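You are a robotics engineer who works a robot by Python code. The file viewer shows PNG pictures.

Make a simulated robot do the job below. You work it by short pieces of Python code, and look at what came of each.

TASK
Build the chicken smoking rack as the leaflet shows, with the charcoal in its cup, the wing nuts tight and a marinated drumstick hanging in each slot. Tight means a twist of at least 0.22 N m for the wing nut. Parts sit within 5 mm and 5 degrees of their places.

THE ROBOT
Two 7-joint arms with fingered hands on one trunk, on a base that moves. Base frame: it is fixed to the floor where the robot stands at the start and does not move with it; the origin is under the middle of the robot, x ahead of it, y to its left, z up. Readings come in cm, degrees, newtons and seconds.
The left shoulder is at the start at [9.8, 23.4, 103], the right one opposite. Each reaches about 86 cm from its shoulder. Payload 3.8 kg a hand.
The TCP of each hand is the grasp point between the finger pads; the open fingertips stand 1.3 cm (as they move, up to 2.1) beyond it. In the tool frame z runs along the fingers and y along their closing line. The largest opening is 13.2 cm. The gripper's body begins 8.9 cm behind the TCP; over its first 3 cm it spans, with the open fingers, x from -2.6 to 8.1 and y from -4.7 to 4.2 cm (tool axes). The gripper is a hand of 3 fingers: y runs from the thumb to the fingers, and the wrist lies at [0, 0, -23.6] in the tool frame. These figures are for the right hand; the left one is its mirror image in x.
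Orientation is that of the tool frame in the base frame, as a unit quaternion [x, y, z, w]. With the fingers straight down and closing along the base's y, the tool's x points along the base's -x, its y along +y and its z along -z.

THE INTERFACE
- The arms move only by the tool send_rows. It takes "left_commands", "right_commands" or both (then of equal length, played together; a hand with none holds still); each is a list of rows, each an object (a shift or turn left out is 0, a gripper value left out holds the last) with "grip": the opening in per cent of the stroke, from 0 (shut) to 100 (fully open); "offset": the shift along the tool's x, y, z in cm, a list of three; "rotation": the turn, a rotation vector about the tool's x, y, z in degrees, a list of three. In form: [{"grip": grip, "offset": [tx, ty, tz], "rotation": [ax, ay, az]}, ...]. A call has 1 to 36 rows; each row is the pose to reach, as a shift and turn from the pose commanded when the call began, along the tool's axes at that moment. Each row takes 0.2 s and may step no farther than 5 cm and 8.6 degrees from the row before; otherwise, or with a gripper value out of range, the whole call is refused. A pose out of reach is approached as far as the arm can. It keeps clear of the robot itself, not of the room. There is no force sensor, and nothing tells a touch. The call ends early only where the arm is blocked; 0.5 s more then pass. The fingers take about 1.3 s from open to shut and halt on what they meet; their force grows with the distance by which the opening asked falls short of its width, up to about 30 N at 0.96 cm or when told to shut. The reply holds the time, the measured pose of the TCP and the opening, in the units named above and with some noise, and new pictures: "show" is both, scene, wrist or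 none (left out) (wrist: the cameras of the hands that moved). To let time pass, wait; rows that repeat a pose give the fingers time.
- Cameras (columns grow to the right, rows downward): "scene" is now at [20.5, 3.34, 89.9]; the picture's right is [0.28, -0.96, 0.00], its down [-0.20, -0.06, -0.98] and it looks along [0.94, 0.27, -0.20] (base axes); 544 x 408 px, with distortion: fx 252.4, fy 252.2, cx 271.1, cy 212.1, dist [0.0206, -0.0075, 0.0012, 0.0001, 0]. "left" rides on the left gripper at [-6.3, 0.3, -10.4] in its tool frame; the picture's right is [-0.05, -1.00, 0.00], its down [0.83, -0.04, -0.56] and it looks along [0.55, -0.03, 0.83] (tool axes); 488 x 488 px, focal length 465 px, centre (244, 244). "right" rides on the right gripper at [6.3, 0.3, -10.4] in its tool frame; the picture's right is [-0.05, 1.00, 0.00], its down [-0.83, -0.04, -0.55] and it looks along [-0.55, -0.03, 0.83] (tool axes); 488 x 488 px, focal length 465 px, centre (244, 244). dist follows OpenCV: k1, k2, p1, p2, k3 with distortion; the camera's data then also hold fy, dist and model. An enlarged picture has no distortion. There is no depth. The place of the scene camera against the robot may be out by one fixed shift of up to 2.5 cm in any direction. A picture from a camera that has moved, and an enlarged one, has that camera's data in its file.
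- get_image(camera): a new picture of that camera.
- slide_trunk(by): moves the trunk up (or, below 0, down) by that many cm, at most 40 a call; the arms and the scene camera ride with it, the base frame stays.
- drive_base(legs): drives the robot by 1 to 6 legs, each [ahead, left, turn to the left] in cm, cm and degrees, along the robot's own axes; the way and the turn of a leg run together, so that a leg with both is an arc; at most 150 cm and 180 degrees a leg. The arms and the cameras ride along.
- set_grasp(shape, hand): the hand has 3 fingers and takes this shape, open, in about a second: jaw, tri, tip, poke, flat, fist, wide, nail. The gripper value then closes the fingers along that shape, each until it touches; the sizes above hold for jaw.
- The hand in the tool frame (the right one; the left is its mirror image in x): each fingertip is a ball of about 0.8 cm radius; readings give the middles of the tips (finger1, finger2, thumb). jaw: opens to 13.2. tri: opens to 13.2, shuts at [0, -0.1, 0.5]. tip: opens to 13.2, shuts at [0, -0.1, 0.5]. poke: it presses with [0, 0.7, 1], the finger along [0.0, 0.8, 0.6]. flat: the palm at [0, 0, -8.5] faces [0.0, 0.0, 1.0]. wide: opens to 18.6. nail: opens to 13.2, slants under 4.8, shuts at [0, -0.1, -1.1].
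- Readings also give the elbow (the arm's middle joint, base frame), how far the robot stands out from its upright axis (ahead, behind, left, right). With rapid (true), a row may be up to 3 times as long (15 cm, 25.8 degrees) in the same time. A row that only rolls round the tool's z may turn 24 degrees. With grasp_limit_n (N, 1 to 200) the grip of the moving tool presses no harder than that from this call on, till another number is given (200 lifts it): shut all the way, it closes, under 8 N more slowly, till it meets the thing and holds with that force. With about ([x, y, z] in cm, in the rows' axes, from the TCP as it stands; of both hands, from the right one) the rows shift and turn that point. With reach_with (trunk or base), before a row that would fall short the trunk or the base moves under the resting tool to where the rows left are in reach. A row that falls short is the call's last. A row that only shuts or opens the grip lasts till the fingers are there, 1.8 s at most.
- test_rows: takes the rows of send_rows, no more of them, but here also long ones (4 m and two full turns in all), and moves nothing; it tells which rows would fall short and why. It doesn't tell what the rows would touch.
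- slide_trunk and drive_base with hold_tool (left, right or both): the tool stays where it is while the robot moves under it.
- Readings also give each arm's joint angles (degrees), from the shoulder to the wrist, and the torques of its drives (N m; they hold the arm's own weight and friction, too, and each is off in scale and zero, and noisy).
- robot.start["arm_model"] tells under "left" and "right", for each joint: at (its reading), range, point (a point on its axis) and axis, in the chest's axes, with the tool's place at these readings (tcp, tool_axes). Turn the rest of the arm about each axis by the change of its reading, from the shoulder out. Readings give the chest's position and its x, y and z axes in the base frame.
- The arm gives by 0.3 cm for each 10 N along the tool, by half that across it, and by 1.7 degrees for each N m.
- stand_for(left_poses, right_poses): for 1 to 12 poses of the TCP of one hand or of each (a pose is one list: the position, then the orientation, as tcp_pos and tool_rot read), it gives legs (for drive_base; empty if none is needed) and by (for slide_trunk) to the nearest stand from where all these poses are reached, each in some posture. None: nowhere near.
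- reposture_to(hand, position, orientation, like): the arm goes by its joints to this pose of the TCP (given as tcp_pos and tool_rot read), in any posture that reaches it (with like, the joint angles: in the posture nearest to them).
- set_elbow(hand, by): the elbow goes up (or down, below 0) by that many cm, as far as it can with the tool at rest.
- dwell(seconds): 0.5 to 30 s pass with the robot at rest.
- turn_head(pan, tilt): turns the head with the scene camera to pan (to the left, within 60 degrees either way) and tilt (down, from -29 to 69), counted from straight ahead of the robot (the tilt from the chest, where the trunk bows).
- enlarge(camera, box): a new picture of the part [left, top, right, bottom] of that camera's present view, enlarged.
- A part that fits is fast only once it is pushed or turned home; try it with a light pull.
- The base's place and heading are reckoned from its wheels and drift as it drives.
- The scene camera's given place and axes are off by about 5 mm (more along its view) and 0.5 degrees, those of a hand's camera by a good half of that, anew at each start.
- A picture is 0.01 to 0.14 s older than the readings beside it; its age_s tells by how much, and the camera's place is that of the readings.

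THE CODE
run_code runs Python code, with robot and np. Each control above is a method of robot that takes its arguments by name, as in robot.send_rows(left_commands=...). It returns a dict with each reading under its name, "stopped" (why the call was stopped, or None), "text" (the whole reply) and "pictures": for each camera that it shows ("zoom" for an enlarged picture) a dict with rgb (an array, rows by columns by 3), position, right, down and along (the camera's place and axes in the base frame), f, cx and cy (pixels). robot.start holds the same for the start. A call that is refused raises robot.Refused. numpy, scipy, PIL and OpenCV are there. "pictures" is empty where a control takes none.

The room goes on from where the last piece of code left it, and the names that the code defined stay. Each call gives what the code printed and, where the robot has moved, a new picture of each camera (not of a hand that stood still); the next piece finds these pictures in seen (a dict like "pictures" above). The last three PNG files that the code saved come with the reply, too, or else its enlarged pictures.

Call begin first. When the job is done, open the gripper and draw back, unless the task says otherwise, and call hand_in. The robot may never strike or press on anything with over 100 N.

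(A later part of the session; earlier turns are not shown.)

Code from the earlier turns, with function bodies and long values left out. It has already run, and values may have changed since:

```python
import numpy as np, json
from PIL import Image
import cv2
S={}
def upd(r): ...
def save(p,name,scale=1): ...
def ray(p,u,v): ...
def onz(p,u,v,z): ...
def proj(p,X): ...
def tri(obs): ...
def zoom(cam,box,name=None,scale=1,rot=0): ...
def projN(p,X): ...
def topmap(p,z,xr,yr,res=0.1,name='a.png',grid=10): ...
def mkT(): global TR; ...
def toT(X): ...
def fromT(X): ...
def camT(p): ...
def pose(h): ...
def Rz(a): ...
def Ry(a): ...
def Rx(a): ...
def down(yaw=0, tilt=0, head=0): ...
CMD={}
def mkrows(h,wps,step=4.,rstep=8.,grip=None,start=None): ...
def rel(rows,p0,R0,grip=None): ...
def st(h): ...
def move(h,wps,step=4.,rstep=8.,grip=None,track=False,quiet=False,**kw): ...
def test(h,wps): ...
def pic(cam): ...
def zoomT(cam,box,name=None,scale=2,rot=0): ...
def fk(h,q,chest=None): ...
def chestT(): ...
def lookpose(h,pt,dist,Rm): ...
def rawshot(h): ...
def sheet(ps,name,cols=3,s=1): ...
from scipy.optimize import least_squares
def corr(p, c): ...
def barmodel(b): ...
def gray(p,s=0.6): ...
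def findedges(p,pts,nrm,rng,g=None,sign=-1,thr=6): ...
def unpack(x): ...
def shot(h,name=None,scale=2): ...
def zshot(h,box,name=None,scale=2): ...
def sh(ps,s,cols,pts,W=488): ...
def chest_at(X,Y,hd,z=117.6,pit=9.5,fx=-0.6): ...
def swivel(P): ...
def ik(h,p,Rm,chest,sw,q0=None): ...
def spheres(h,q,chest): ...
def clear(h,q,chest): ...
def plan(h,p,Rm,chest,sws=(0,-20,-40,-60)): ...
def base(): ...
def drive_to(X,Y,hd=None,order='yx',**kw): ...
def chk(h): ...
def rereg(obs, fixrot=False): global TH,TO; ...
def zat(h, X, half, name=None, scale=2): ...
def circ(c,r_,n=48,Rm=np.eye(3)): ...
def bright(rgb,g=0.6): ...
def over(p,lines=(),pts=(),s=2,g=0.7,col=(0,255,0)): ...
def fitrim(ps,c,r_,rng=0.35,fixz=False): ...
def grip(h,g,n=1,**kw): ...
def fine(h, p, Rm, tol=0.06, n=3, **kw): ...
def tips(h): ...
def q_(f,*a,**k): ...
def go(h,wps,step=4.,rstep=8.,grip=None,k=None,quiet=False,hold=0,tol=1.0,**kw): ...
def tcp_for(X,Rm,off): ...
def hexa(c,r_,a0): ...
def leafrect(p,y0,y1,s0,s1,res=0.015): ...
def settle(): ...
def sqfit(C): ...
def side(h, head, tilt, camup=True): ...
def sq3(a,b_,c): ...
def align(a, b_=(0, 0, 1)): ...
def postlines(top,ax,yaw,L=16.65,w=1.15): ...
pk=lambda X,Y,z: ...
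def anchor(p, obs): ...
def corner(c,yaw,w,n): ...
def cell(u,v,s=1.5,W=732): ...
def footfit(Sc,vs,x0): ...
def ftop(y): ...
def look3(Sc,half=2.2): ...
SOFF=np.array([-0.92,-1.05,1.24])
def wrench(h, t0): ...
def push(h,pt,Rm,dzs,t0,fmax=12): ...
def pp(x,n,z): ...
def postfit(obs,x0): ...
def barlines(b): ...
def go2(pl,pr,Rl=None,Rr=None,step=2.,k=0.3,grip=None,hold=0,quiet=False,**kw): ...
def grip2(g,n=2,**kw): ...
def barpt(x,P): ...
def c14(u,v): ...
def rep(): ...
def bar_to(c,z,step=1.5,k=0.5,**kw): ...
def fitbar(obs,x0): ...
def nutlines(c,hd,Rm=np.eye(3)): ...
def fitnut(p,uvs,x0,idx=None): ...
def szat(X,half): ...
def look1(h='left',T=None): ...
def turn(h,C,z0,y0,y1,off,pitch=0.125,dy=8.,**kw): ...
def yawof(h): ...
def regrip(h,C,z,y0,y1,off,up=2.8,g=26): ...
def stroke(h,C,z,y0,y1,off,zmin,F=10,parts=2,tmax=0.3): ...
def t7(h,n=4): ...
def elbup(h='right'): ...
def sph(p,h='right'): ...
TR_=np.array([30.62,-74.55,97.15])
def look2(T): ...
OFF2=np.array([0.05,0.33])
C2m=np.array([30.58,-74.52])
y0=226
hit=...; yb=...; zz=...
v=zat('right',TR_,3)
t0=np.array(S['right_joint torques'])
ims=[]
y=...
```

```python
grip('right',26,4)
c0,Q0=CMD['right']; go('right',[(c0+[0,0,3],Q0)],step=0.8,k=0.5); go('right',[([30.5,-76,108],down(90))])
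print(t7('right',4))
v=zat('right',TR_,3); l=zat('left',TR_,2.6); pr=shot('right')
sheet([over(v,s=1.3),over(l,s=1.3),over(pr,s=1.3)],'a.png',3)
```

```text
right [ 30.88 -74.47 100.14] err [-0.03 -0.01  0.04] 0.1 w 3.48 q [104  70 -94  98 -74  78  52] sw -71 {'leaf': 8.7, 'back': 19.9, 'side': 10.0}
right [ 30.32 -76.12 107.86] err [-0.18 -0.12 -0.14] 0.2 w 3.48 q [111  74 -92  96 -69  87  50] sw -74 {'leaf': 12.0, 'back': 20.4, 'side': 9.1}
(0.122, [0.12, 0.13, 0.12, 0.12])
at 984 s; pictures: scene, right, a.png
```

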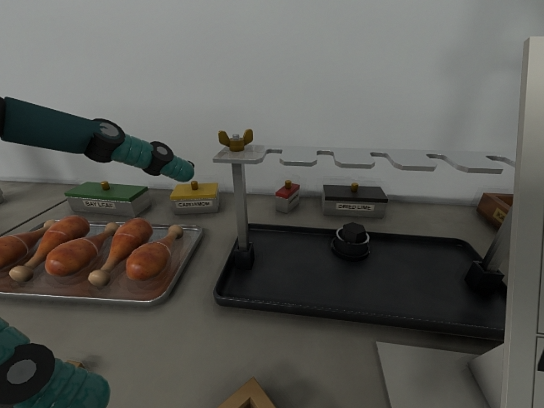

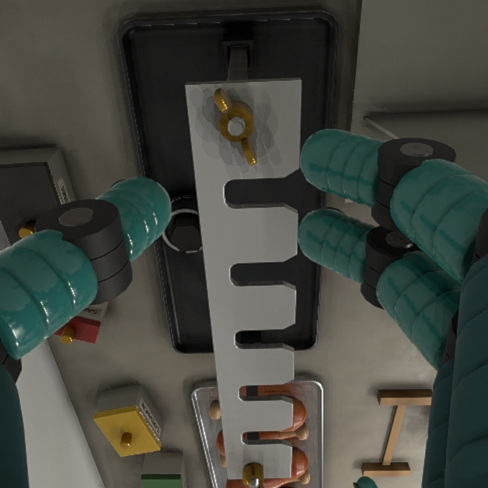

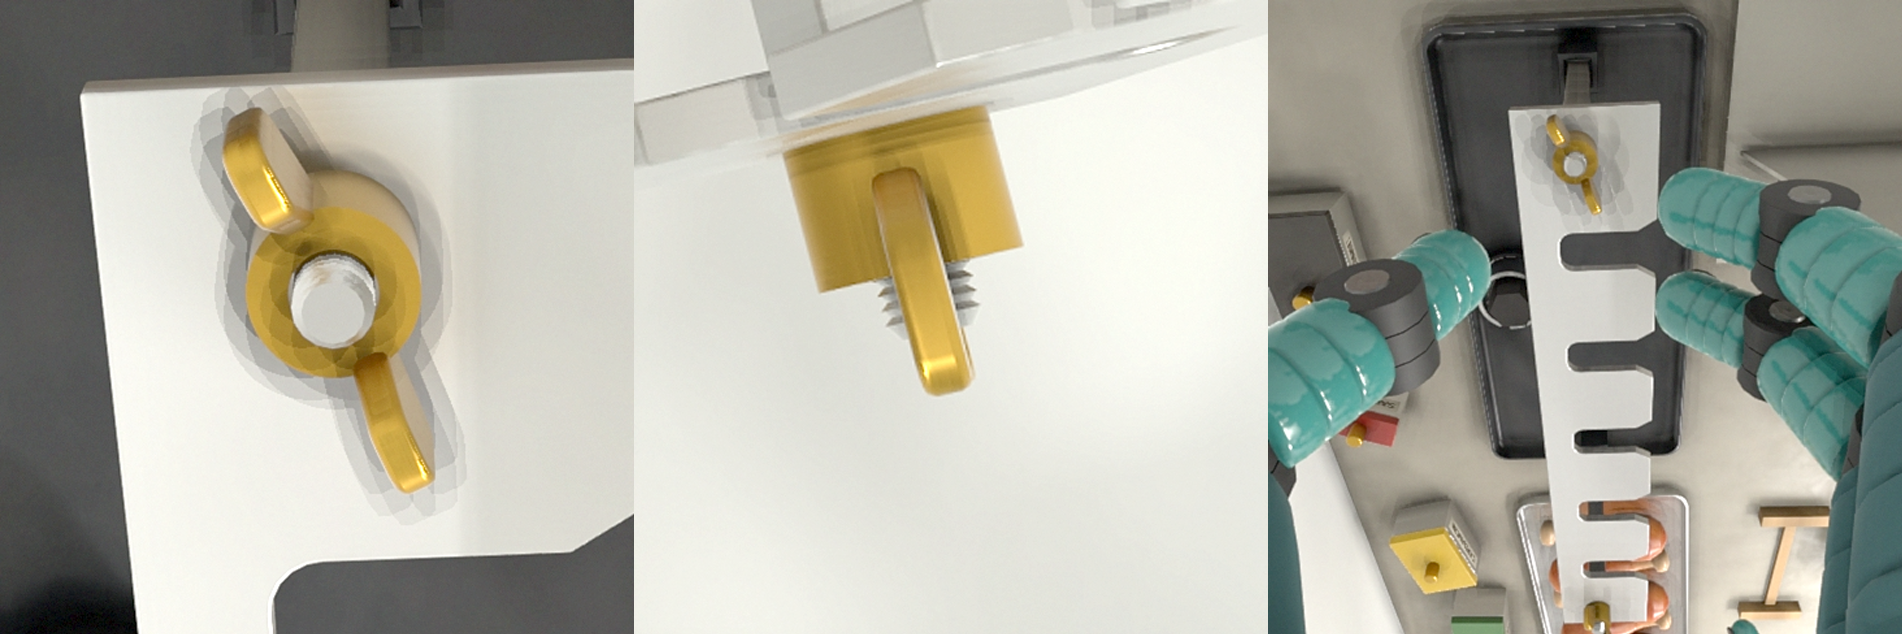

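```python
go('left',[([16,-36,101],down(120,20,-70)),([24,-28,102],down(175))])
drive_to(-22,-42,0,order='d')
zc=zat('right',[30.6,-74.55,97.15],2); zd=zat('right',[30.95,-43.6,97.15],2)
sheet([over(z_,pts=[[30.6,-74.55,97.15],[30.95,-43.6,97.15]],s=1) for z_ in(zc,zd)],'a.png',2)
import os; print(sorted(os.listdir('.'))[:60])
```

```text
left [ 24.   -28.08 101.93] err [ 0.   -0.08 -0.07] 0.4 w 13.18 q [ 130   60 -126   99  -56   63  122] sw 48 {'leaf': 27.3, 'back': 26.1, 'side': 74.7}
base [-21.81 -42.12   0.09]
['.link', '.mark', '.new', '.shown', 'a.png', 'b.png', 'c.png', 'now.json', 'pics', 'printed.txt']
at 990 s; pictures: scene, right, left, a.png
```

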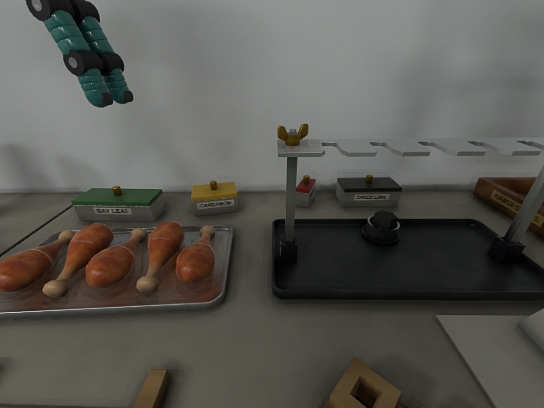

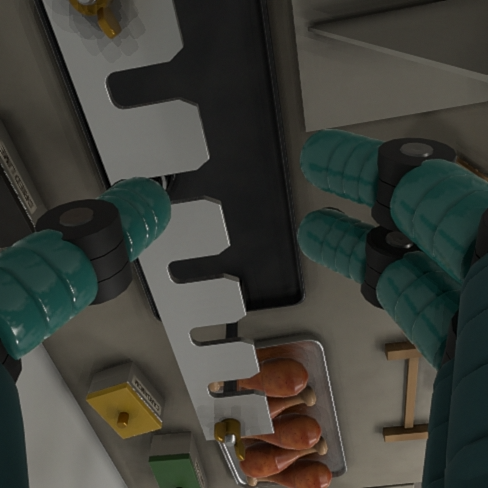

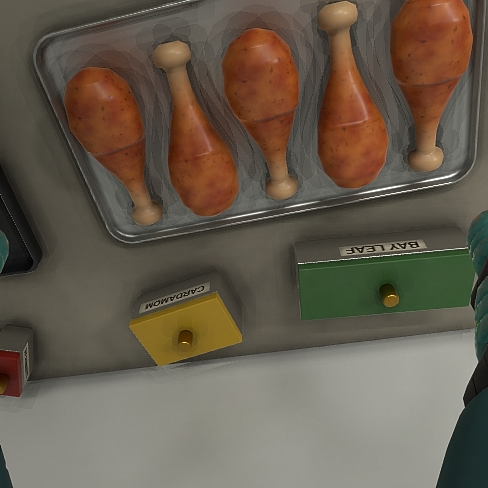

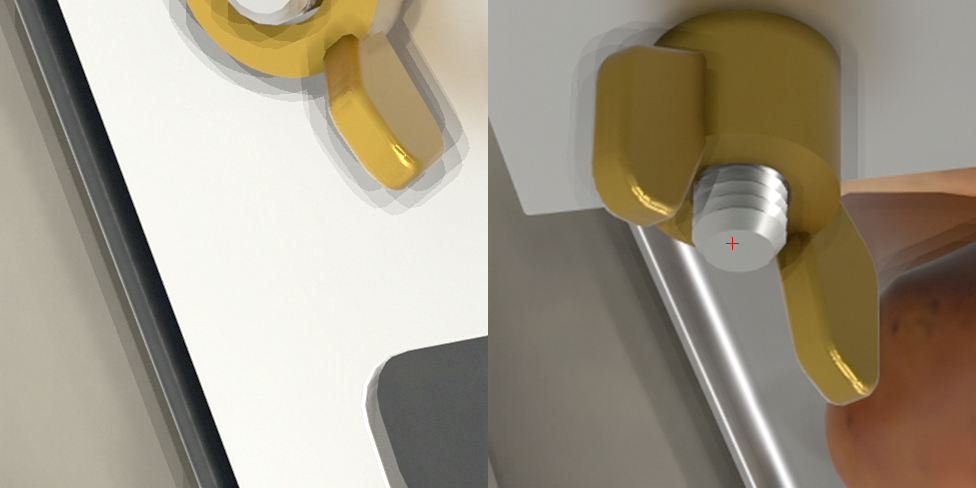

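```python
r=upd(robot.turn_head(pan=-60,tilt=25)); p=camT(r['pictures']['scene'])
# rectify the leaflet
a=np.array([1.9,0,78.3]);b_=np.array([16.7,0,104.5])
uu,vv=np.meshgrid(np.linspace(-59,-103,1100),np.linspace(1.03,-0.02,790))
X=a+vv[...,None]*(b_-a); X[...,1]=uu; X=X+SOFF
def rect(p):
    u,v=projN(p,X.reshape(-1,3)); return cv2.remap(p['rgb'],u.reshape(uu.shape).astype(np.float32),v.reshape(uu.shape).astype(np.float32),cv2.INTER_CUBIC)
u,v=projN(p,X.reshape(-1,3)); print(u.min(),u.max(),v.min(),v.max())
z=camT(zoom('scene',[200,60,544,400])); Image.fromarray(bright(rect(z),0.7)).save('a.png')
upd(robot.turn_head(pan=0,tilt=30))
go('left',[([27,-23,99],down(180))])
d1=shot('left'); sheet([over(d1,s=2.5)],'b.png',1)
```

```text
172.71206954399852 454.3362760568169 80.28374007736113 473.2511435782433
left [ 27.01 -22.88  99.03] err [0.01 0.12 0.03] 0.3 w 13.18 q [ 128   54 -127   95  -54   59  134] sw 44 {'leaf': 32.8, 'back': 23.2, 'side': 82.5}
at 994 s; pictures: scene, left, a.png, b.png
```

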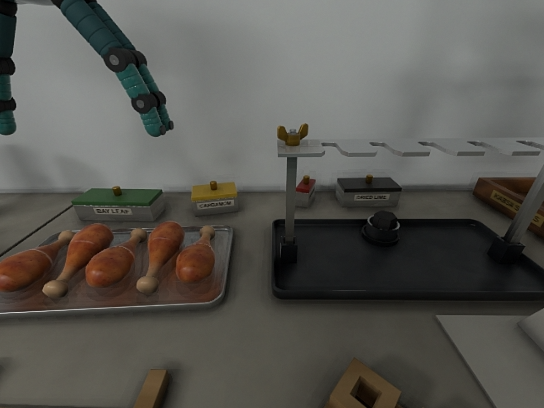

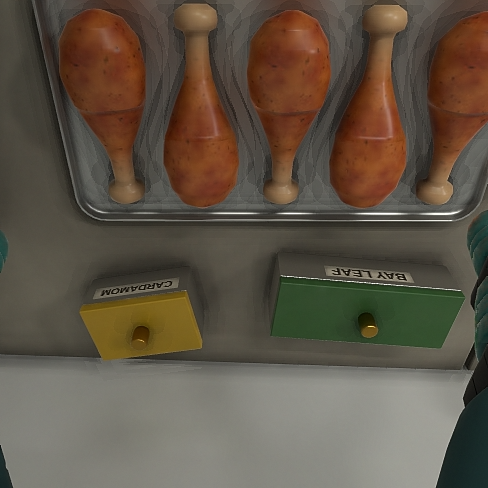

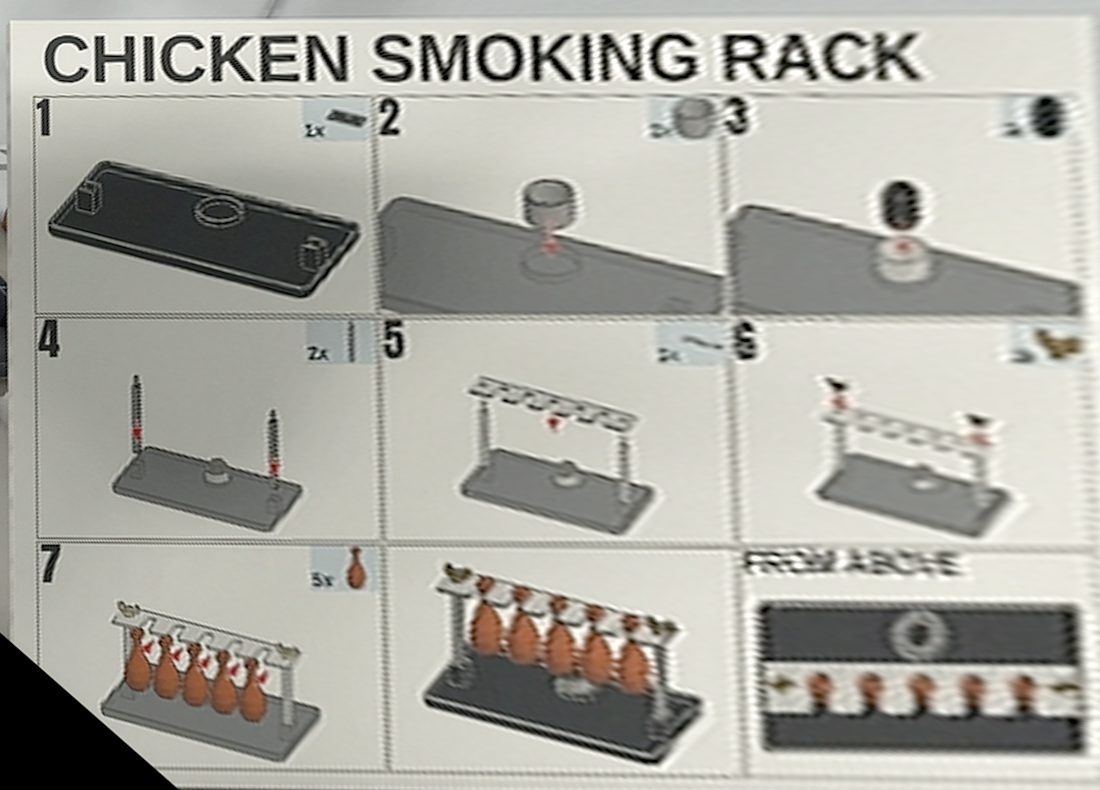

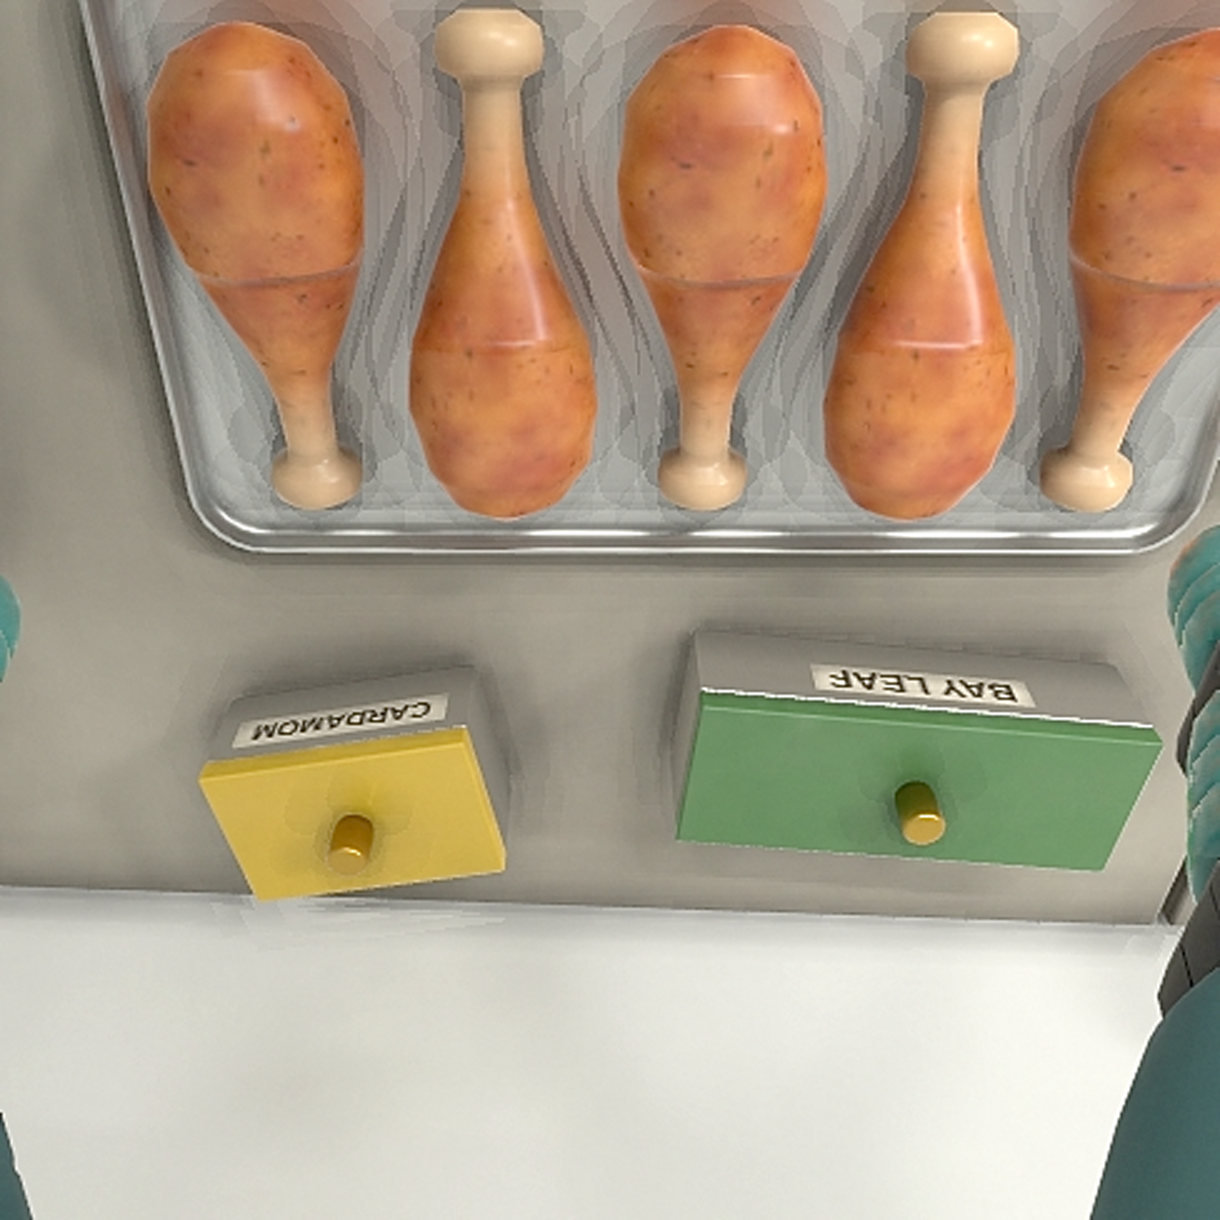

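```python
go('left',[([22,-21,100],down(180))])
d1=shot('left')
go('left',[([36,-25,100],down(180))])
go('left',[([30,-29,96],down(180))])
go('left',[([31,-24,100],down(90))])
d2=zat('left',[30.5,-31.9,80],7.5)
go('right',[([24,-60,100],down(90))])
d3=zat('right',[30.5,-31.9,80],7.5)
sheet([over(d1,s=2.5)],'b.png',1)
sheet([over(d2,s=2),over(d3,s=2)],'a.png',2)
```

```text
left [ 21.98 -21.18  99.94] err [-0.02 -0.18 -0.06] 0.3 w 13.18 q [ 132   63 -128  108  -60   58  140] sw 48 {'leaf': 33.5, 'back': 28.3, 'side': 84.3}
left [ 35.77 -24.8  100.07] err [-0.23  0.2   0.07] 0.4 w 13.18 q [ 118   43 -118   66  -51   71  122] sw 47 {'leaf': 34.7, 'back': 14.3, 'side': 80.7}
left [ 30.15 -28.98  95.86] err [ 0.15  0.02 -0.14] 0.2 w 13.18 q [ 121   43 -121   84  -55   60  137] sw 45 {'leaf': 28.2, 'back': 20.1, 'side': 76.4}
left [ 31.13 -24.08  99.82] err [ 0.13 -0.08 -0.18] 0.4 w 13.18 q [ 114   53 -107   83  -64   72   44] sw 59 {'leaf': 33.9, 'back': 19.6, 'side': 81.5}
right [ 24.01 -59.99 100.01] err [0.01 0.01 0.01] 0.5 w 3.48 q [107  62 -93 102 -74  78  58] sw -71 {'leaf': 2.4, 'back': 26.6, 'side': 23.0}
at 1001 s; pictures: scene, right, left, b.png, a.png
```

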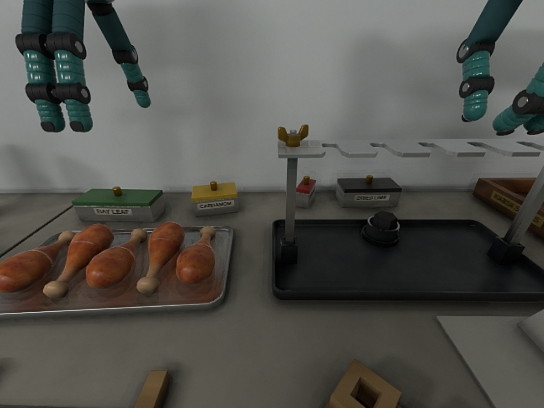

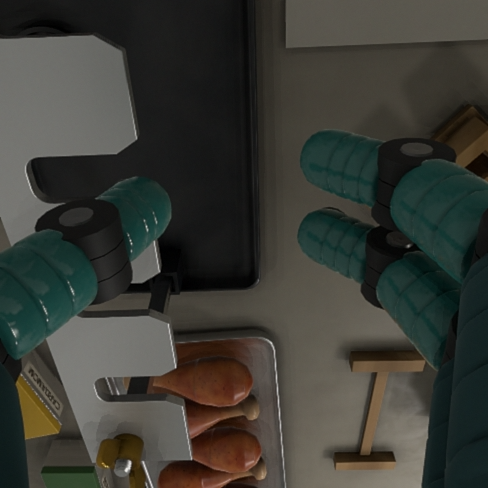

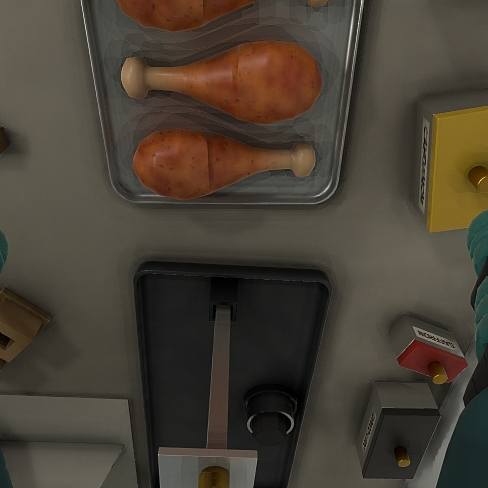

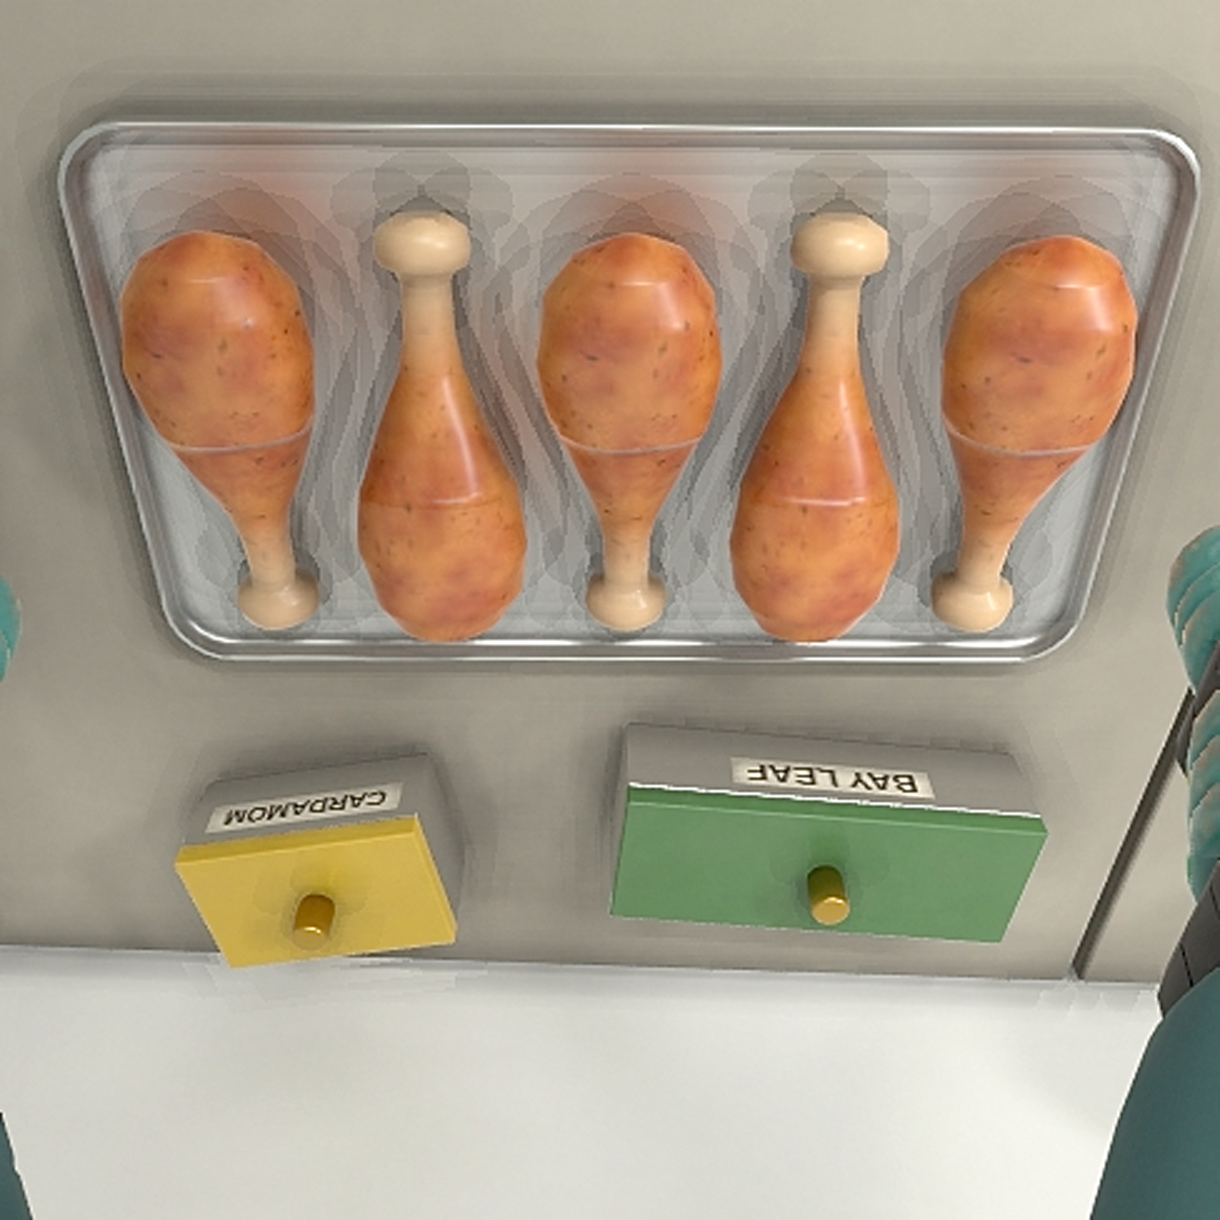

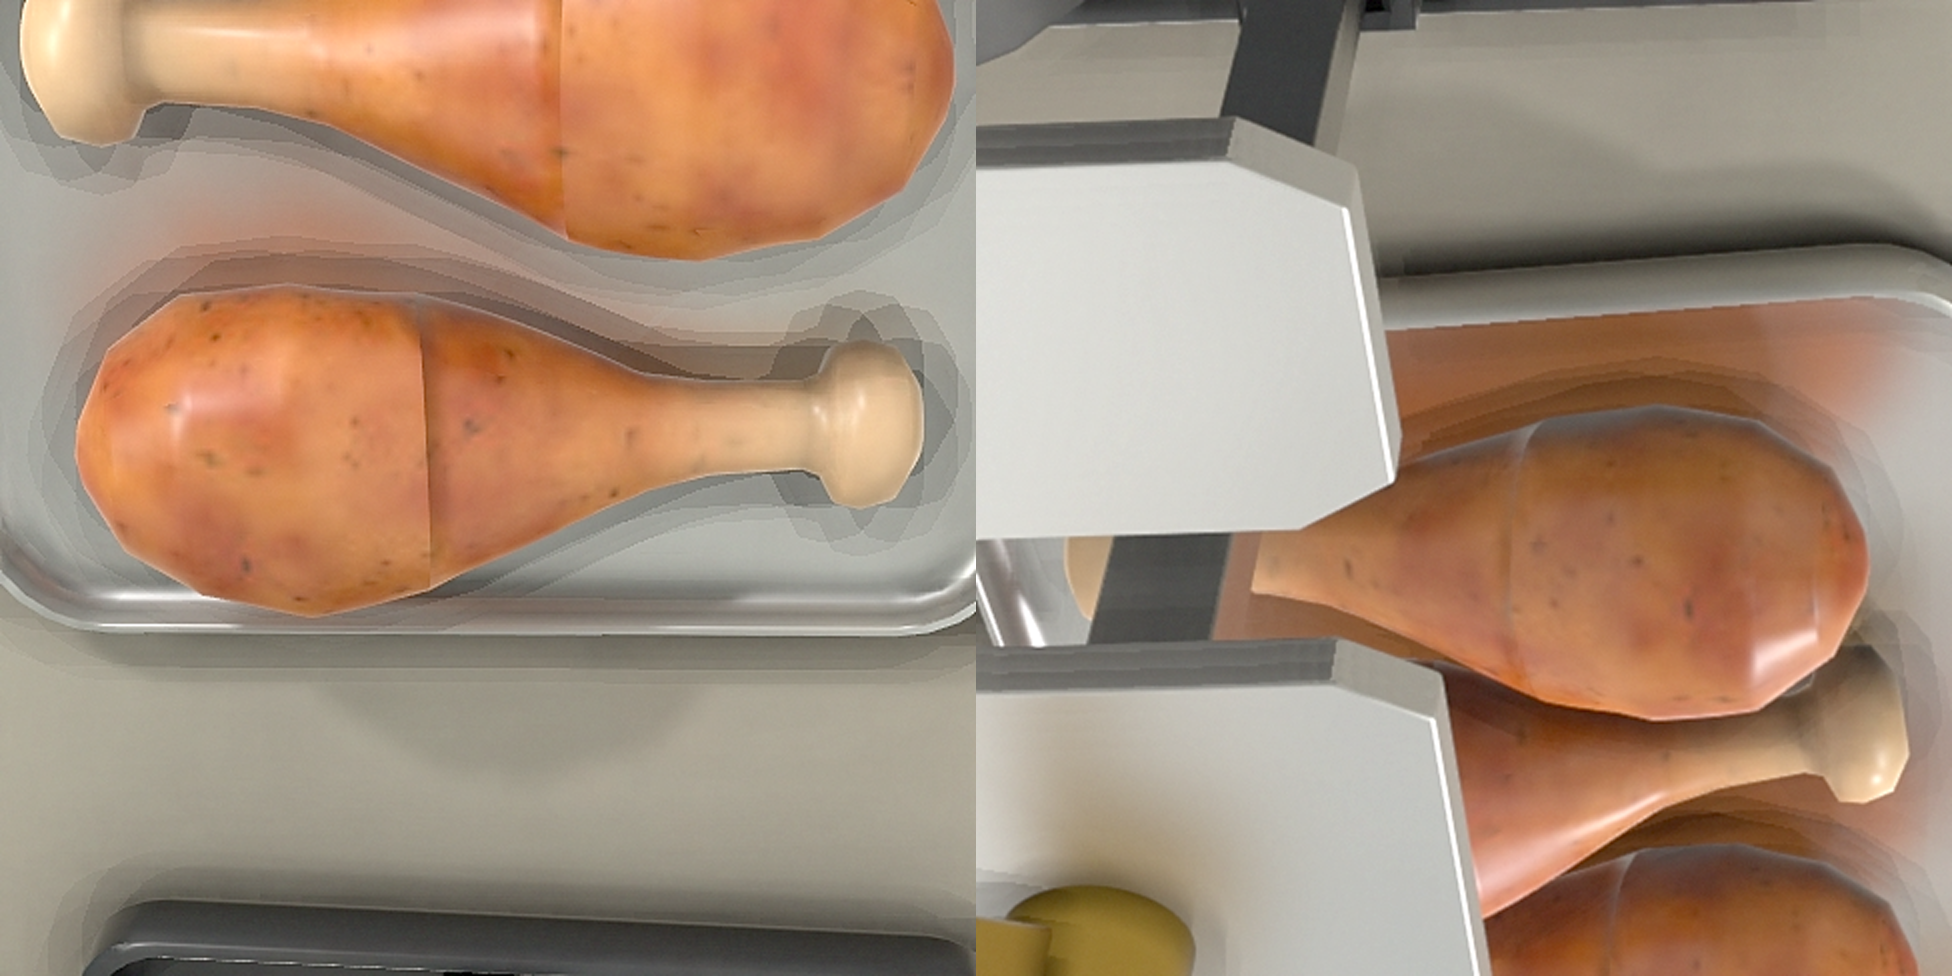

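```python
go('right',[([27,-54,106],down(60))])
c25=lambda u,v:((u+.5)/2.5-.5,(v+.5)/2.5-.5); c2=lambda u,v:((u+.5)/2-.5,(v+.5)/2-.5)
K5,e=tri([(d1,*c25(278,600)),(d2,*c2(866,423))]);print(K5,e)
M5,e=tri([(d1,*c25(218,345)),(d2,*c2(290,450))]);print(M5,e)
ax=(K5-M5)/np.linalg.norm(K5-M5);print(ax,np.linalg.norm(K5-M5))
o=d2['position']; w=np.cross(ax,M5-o); w/=np.linalg.norm(w); n=np.cross(w,ax)
def prof(uv):
    o,d=ray(d2,*c2(*uv)); X=o+d*((M5-o)@n)/(d@n); return round(float((K5-X)@ax),2),round(float((X-M5)@w),2)
for a,b in[((922,392),(922,455)),((905,352),(897,497)),((866,340),(860,508)),((835,348),(832,499)),((812,378),(810,470)),((740,380),(735,473)),((650,374),(650,489)),((535,330),(540,540)),((420,297),(431,588)),((290,285),(312,616)),((180,295),(200,596)),((107,352),(125,550)),((77,450),(77,451))]:
    A,B=prof(a),prof(b); print(round((A[0]+B[0])/2,2),round(abs(A[1]-B[1]),2))
DR={}
for i,(k,m) in {5:((278,600),(218,345)),4:((421,244),(442,545)),3:((626,601),(630,347)),2:((840,246),(815,547)),1:((973,603),(1040,350))}.items():
    DR[i]=(onz(d1,*c25(*k),K5[2]),onz(d1,*c25(*m),M5[2])); print(i,DR[i],np.linalg.norm(DR[i][0]-DR[i][1]))
print('rim',onz(d2,*c2(500,625),79.3),onz(d1,*c25(640,125),79.3),onz(d1,*c25(640,655),79.3),onz(d1,*c25(1190,200),79.3))
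```

```text
right [ 27.07 -54.08 106.03] err [ 0.07 -0.08  0.03] 0.4 w 3.48 q [115  53 -93  89 -67  83  87] sw -69 {'leaf': 10.8, 'back': 24.1, 'side': 28.7}
[ 36.25 -30.67  79.51] [0.05, 0.05]
[ 27.51 -31.18  80.22] [0.08, 0.08]
[ 0.99  0.06 -0.08] 8.784849214877456
-0.88 0.95
-0.55 2.18
0.04 2.52
0.5 2.27
0.84 1.38
1.98 1.39
3.32 1.72
5.04 3.14
6.73 4.33
8.61 4.92
10.25 4.44
11.36 2.92
11.93 0.01
5 (array([ 36.22, -30.62,  79.51]), array([ 27.48, -31.09,  80.22])) 8.789757266882322
4 (array([ 24.71, -25.6 ,  79.51]), array([ 33.51, -25.26,  80.22])) 8.838208760035823
3 (array([ 35.77, -19.57,  79.51]), array([ 27.02, -19.96,  80.22])) 8.786844618718346
2 (array([ 24.25, -14.54,  79.51]), array([ 33.08, -14.01,  80.22])) 8.873766751672521
1 (array([35.35, -8.49, 79.51]), array([26.59, -8.81, 80.22])) 8.794320865609455
rim [ 30.75 -34.63  79.3 ] [ 21.53 -20.01  79.3 ] [ 38.03 -18.98  79.3 ] [22.69 -5.56 79.3 ]
at 1003 s; pictures: scene, right
```

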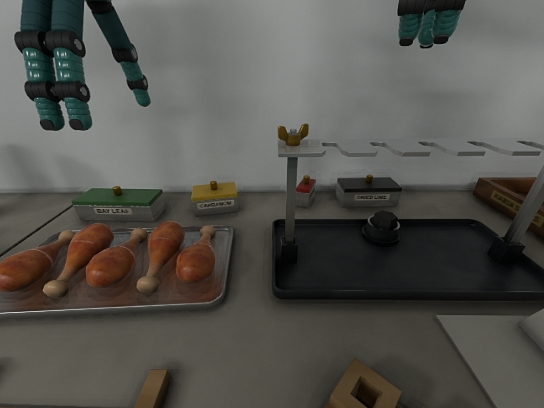

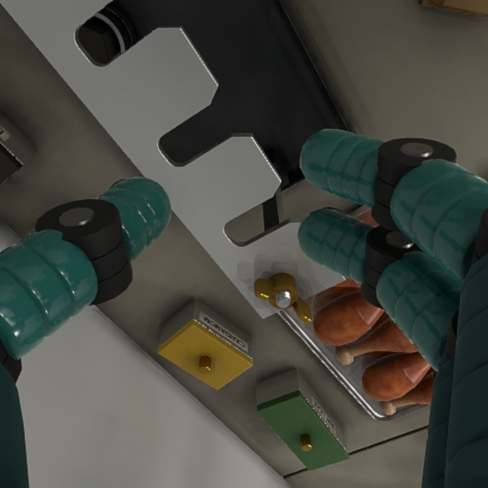

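```python
obs=[(d2,c2(290,285)),(d2,c2(312,616)),(d3,c2(1660-976,405)),(d3,c2(1660-976,720)),(d1,c25(121,335)),(d1,c25(315,365))]
Ls=[]
for p,uv in obs:
    o,d=ray(p,*uv); n=np.cross(ax,d); n/=np.linalg.norm(n); Ls.append((o,n))
def f(x):
    c=np.array([27.6,x[0],x[1]]); return [abs((c-o)@n)-np.hypot(x[2]*n[1],x[3]*n[2]) for o,n in Ls]
s=least_squares(f,[-31.1,80.4,2.4,2.4]);print(s.x,s.fun.round(2))
Rp=down(3.3); print(Rp)
for yaw in(3.3,183.3):
    plan('left',[28.0,-31.1,81],down(yaw),chestT(),sws=(55,))
for hd in(-30,-60,-90):
    for cu in(True,False):
        print(hd,cu);plan('left',[20,-40,94],side('left',hd,90,cu),chestT(),sws=(60,90))
```

```text
[-30.96  80.75   2.39   2.27] [-0.06  0.16  0.   -0.01 -0.16  0.07]
[[-1.   -0.06  0.  ]
 [-0.06  1.    0.  ]
 [ 0.    0.   -1.  ]]
  sw 55 55 err 0.00 [ 100.   37. -112.   82.  -76.   54.  -28.] elb [ 13. -12. 122.] {'leaf': 26.7, 'back': 19.1, 'side': 75.0}
  sw 55 55 err 0.01 [ 100.   37. -113.   82.  -75.   54.  152.] elb [ 13. -12. 122.] {'leaf': 26.7, 'back': 22.2, 'side': 74.4}
-30 True
  sw 60 60 err 0.00 [  86.   37. -126.  128.  -43.  -95. -144.] elb [ 12.  -9. 113.] {'leaf': 18.8, 'back': 37.8, 'side': 70.0}
  sw 90 90 err 0.00 [  60.   47.  -98.  129.  -51.  -75. -163.] elb [  4.  -1. 104.] {'leaf': 18.8, 'back': 37.8, 'side': 70.0}
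-30 False
  sw 60 60 err 0.00 [  86.   37. -126.  128.  -43.  -95.   36.] elb [ 12.  -9. 113.] {'leaf': 18.2, 'back': 38.4, 'side': 69.4}
  sw 90 90 err 0.00 [ 60.  47. -98. 129. -51. -75.  17.] elb [  4.  -1. 104.] {'leaf': 18.2, 'back': 38.4, 'side': 69.4}
-60 True
  sw 60 60 err 0.00 [  77.   59. -113.  119.  -82.  -48. -121.] elb [  6.   2. 114.] {'leaf': 22.5, 'back': 34.1, 'side': 73.7}
  sw 90 90 err 0.00 [  45.   60.  -73.  119.  -92.  -21. -124.] elb [ -3.   6. 105.] {'leaf': 22.5, 'back': 34.1, 'side': 73.7}
-60 False
  sw 60 60 err 0.00 [  77.   59. -113.  119.   98.   48. -121.] elb [  6.   2. 114.] {'leaf': 21.9, 'back': 34.7, 'side': 73.1}
  sw 90 90 err 0.00 [  45.   60.  -73.  119.   88.   21. -124.] elb [ -3.   6. 105.] {'leaf': 21.9, 'back': 34.7, 'side': 73.1}
-90 True
  sw 60 60 err 0.00 [  78.   57. -107.   96. -141.  -50.  -61.] elb [  7.   1. 114.] {'leaf': 25.3, 'back': 30.2, 'side': 75.5}
  sw 90 90 err 0.00 [ 52.  56. -68.  95.  -2.  42. 150.] elb [  1.   4. 105.] {'leaf': 25.3, 'back': 30.2, 'side': 75.5}
-90 False
  sw 60 60 err 0.00 [  78.   57. -107.   95.   39.   50.  -61.] elb [  7.   1. 114.] {'leaf': 24.7, 'back': 30.8, 'side': 75.5}
  sw 90 90 err 0.00 [ 52.  56. -68.  95.  -2.  42. -30.] elb [  1.   4. 105.] {'leaf': 24.7, 'back': 30.8, 'side': 75.5}
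at 1003 s; pictures: none, as the robot has not moved
```

```python
def dpose(i):
    K,M=DR[i]; K=K.copy(); M=M.copy(); M[2]=80.72; K[2]=79.55
    u=(K-M)/np.linalg.norm(K-M); hd=np.degrees(np.arctan2(u[1],u[0])); pit=np.degrees(np.arcsin(-u[2]))
    yaw=(hd+180)%360
    if yaw>270: yaw-=360
    Q=down(yaw,pit,hd+180); g=K-8.4*u
    return g-0.35*Q[:,2],Q,K,u,yaw
for i,(k,m) in {5:((278,600),(218,345)),4:((421,244),(442,545)),3:((626,601),(630,347)),2:((840,246),(815,547)),1:((973,603),(1040,350))}.items():
    DR[i]=(onz(d1,*c25(*k),79.55),onz(d1,*c25(*m),80.72)); print(i,DR[i])
g,Q,K,u,yaw=dpose(5);print(g,Q,yaw)
HP=np.array([17,-42,94.]); RH=down(90,90,-90); print(RH)
test('left',[(g+[0,0,8],Q),(g,Q),(g+[0,0,10],Q),([18,-30,94],down(135)),([17,-38,94],down(90)),(HP,RH)])
go('left',[(g+[0,0,14],Q)],grip=43); go('left',[(g+[0,0,4.5],Q)],step=2)
PROF=np.array([[-0.88,0.95],[-0.55,2.18],[0,2.5],[0.5,2.25],[0.84,1.38],[2,1.38],[3.3,1.7],[5,3.1],[6.7,4.25],[8.6,4.8],[10.2,4.35],[11.3,2.85],[11.85,0]])
def dlines(p,K,u):
    w=np.cross(u,K-5*u-p['position']); w/=np.linalg.norm(w)
    return [np.r_[[K-s*u+d/2*w for s,d in PROF],[K-s*u-d/2*w for s,d in PROF[::-1]]]]
p=shot('left'); sheet([over(p,dlines(p,K,u),s=2)],'a.png',1); print(tips('left'))
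```

```text
5 (array([ 36.19, -30.61,  79.55]), array([ 27.28, -30.93,  80.72]))
4 (array([ 24.7 , -25.59,  79.55]), array([ 33.21, -25.19,  80.72]))
3 (array([ 35.74, -19.57,  79.55]), array([ 26.82, -19.98,  80.72]))
2 (array([ 24.24, -14.55,  79.55]), array([ 32.78, -14.13,  80.72]))
1 (array([35.32, -8.5 , 79.55]), array([26.4 , -9.01, 80.72]))
[ 27.92 -30.91  80.99] [[ 0.99  0.04 -0.13]
 [ 0.04 -1.   -0.  ]
 [-0.13 -0.   -0.99]] 182.06633007087524
[[-0. -1.  0.]
 [-0. -0. -1.]
 [ 1. -0. -0.]]
every row is in reach
left fingertips at the last pose, as now bent (base frame): [[67.1, -4.0, 92.6], [67.1, -4.0, 95.0], [77.6, 6.5, 93.8]]
left [ 28.02 -31.05  95.19] err [ 0.1  -0.14  0.2 ] 0.2 w 5.61 q [ 119   40 -120   80  -48   65  136] sw 45 {'leaf': 26.0, 'back': 20.7, 'side': 74.4}
left [ 27.93 -30.79  85.32] err [ 0.01  0.12 -0.17] 0.2 w 5.61 q [ 109   34 -122   76  -52   57  136] sw 43 {'leaf': 27.9, 'back': 20.6, 'side': 74.6}
[[ 26.82 -34.4   84.99]
 [ 29.14 -34.34  84.64]
 [ 27.76 -27.08  84.96]]
at 1007 s; pictures: scene, left, a.png
```

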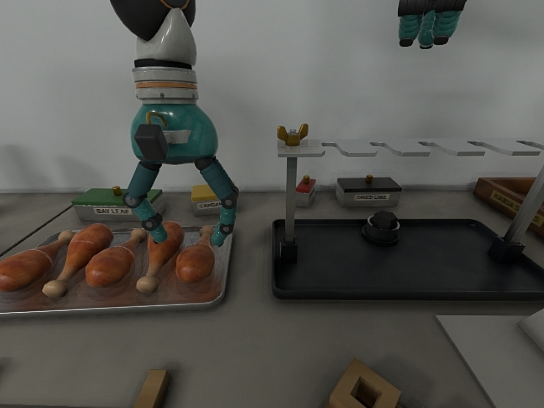

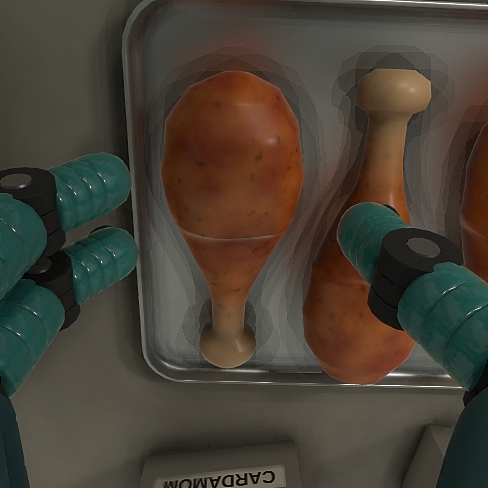

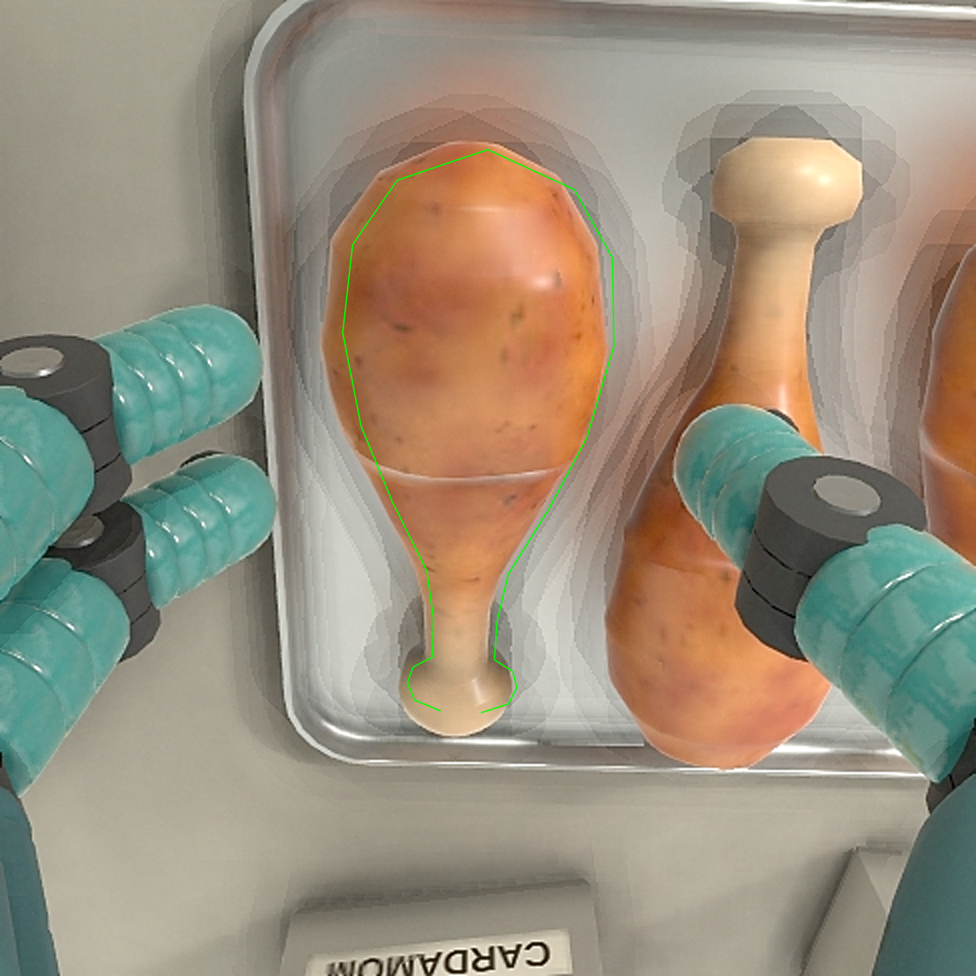

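```python
g=g+[0,-0.17,0.12]; t0=np.array(S['left_joint torques'])
go('left',[(g+[0,0,1.2],Q)],step=1,k=0.4); print(wrench('left',t0).round(1))
go('left',[(g,Q)],step=0.4,k=0.3); print(wrench('left',t0).round(1),tips('left'))
pa=shot('left')
grip('left',0,3,grasp_limit_n=6); print(S['left_grip_width'],S['left_fingertips'])
grip('left',0,2,grasp_limit_n=10); print(S['left_grip_width'],S['left_fingertips'])
pb=shot('left')
go('left',[(g+[0,0,3],Q)],step=0.6); print(S['left_grip_width'],S['left_fingertips'])
pc=shot('left')
sheet([over(p,s=1.3) for p in(pa,pb,pc)],'a.png',3)
```

```text
left [ 27.83 -31.07  82.13] err [-0.08  0.01 -0.18] 0.1 w 5.61 q [ 106   32 -123   74  -53   55  136] sw 43 {'leaf': 27.9, 'back': 20.7, 'side': 74.3}
[ 0.9 -1.3 -2.3]
left [ 27.84 -31.1   81.08] err [-0.08 -0.02 -0.03] 0.1 w 5.61 q [ 105   31 -123   72  -53   54  136] sw 43 {'leaf': 27.9, 'back': 20.7, 'side': 74.3}
[ 1.  -1.1 -2.5] [[ 26.73 -34.72  80.76]
 [ 29.05 -34.65  80.41]
 [ 27.68 -27.4   80.71]]
4.45 [[-1.19, 3.09, 0.52], [1.14, 3.04, 0.49], [-0.06, -3.29, 0.44]]
4.45 [[-1.19, 2.98, 0.47], [1.2, 2.89, 0.52], [-0.03, -3.07, 0.4]]
left [ 27.71 -31.18  84.26] err [-0.21 -0.1   0.15] 0.1 w 4.46 q [ 108   33 -122   75  -52   56  136] sw 43 {'leaf': 27.7, 'back': 20.8, 'side': 74.2}
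4.46 [[-1.19, 2.98, 0.47], [1.2, 2.89, 0.52], [-0.03, -3.07, 0.4]]
at 1013 s; pictures: scene, left, a.png
```

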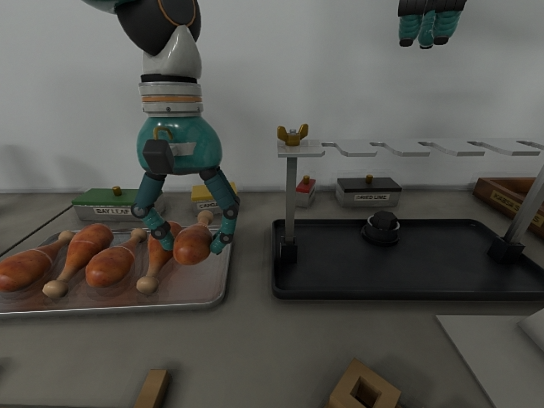

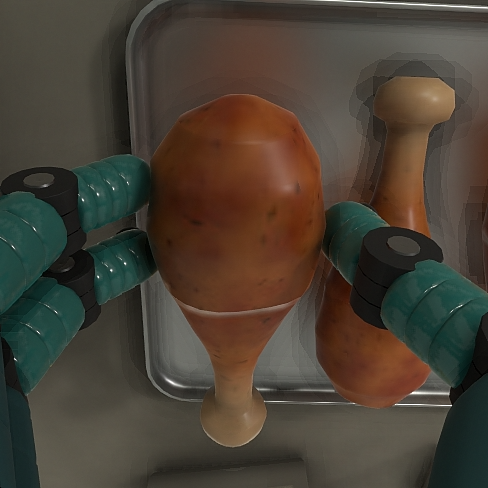

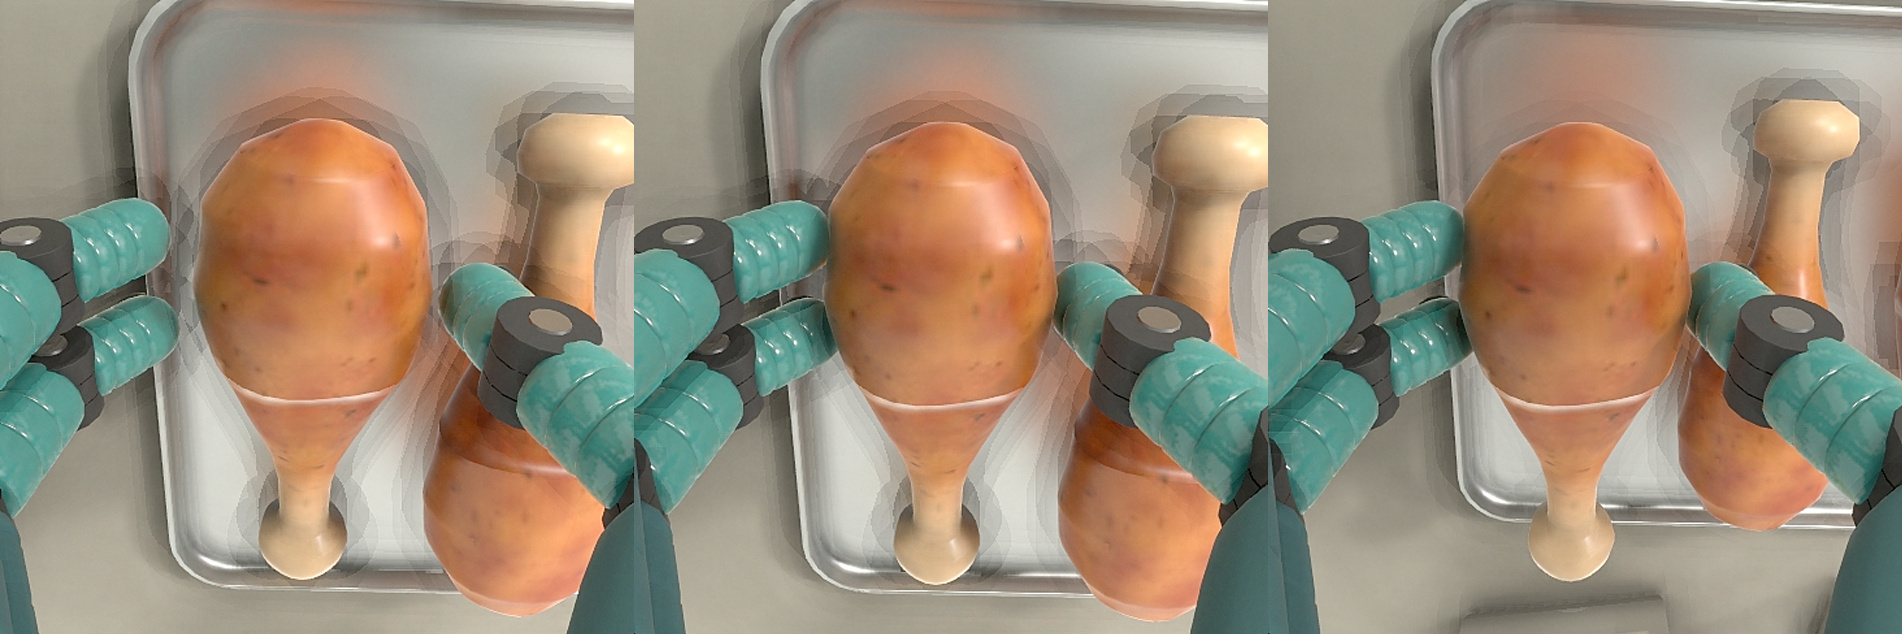

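```python
go('left',[(g+[0,0,10],Q),([19,-30,94],down(135)),([17,-38,94],down(90)),(HP,RH)],step=3,rstep=6,hold=1)
print(S['left_grip_width'],S['left_fingertips'])
P,Rm=pose('left'); Kp=P+Rm@[8.4,0,0.35]; print(Kp)
RR=down(89.3)
go('right',[([23,-46,109],RR),(Kp+[0,0,4.5],RR)],grip=28)
hr=zat('right',Kp,3.2); hl=shot('left'); hs=szat(Kp-[0,0,4],9)
up=np.array([0,0,1.])
sheet([over(hr,[circ(Kp,1.25)],s=1.5),over(hl,dlines(hl,Kp,up),s=1.5),over(hs,dlines(hs,Kp+SOFF,up),s=1.8)],'a.png',2)
```

```text
left [ 17.14 -41.97  94.02] err [0.14 0.03 0.02] 0.3 w 3.88 q [ 37  48 -49 101 -29  40 -10] sw 109 {'leaf': 22.3, 'back': 33.7, 'side': 73.4}
3.88 [[-1.24, 2.66, 0.49], [1.13, 2.56, 0.51], [-0.01, -2.86, 0.42]]
[ 17.12 -42.29 102.42]
right [ 17.1  -42.35 106.85] err [-0.02 -0.06 -0.07] 0.4 w 3.75 q [120  42 -87 101 -66  81  82] sw -67 {'leaf': 14.9, 'back': 33.7, 'side': 35.2}
at 1021 s; pictures: scene, right, left, a.png
```

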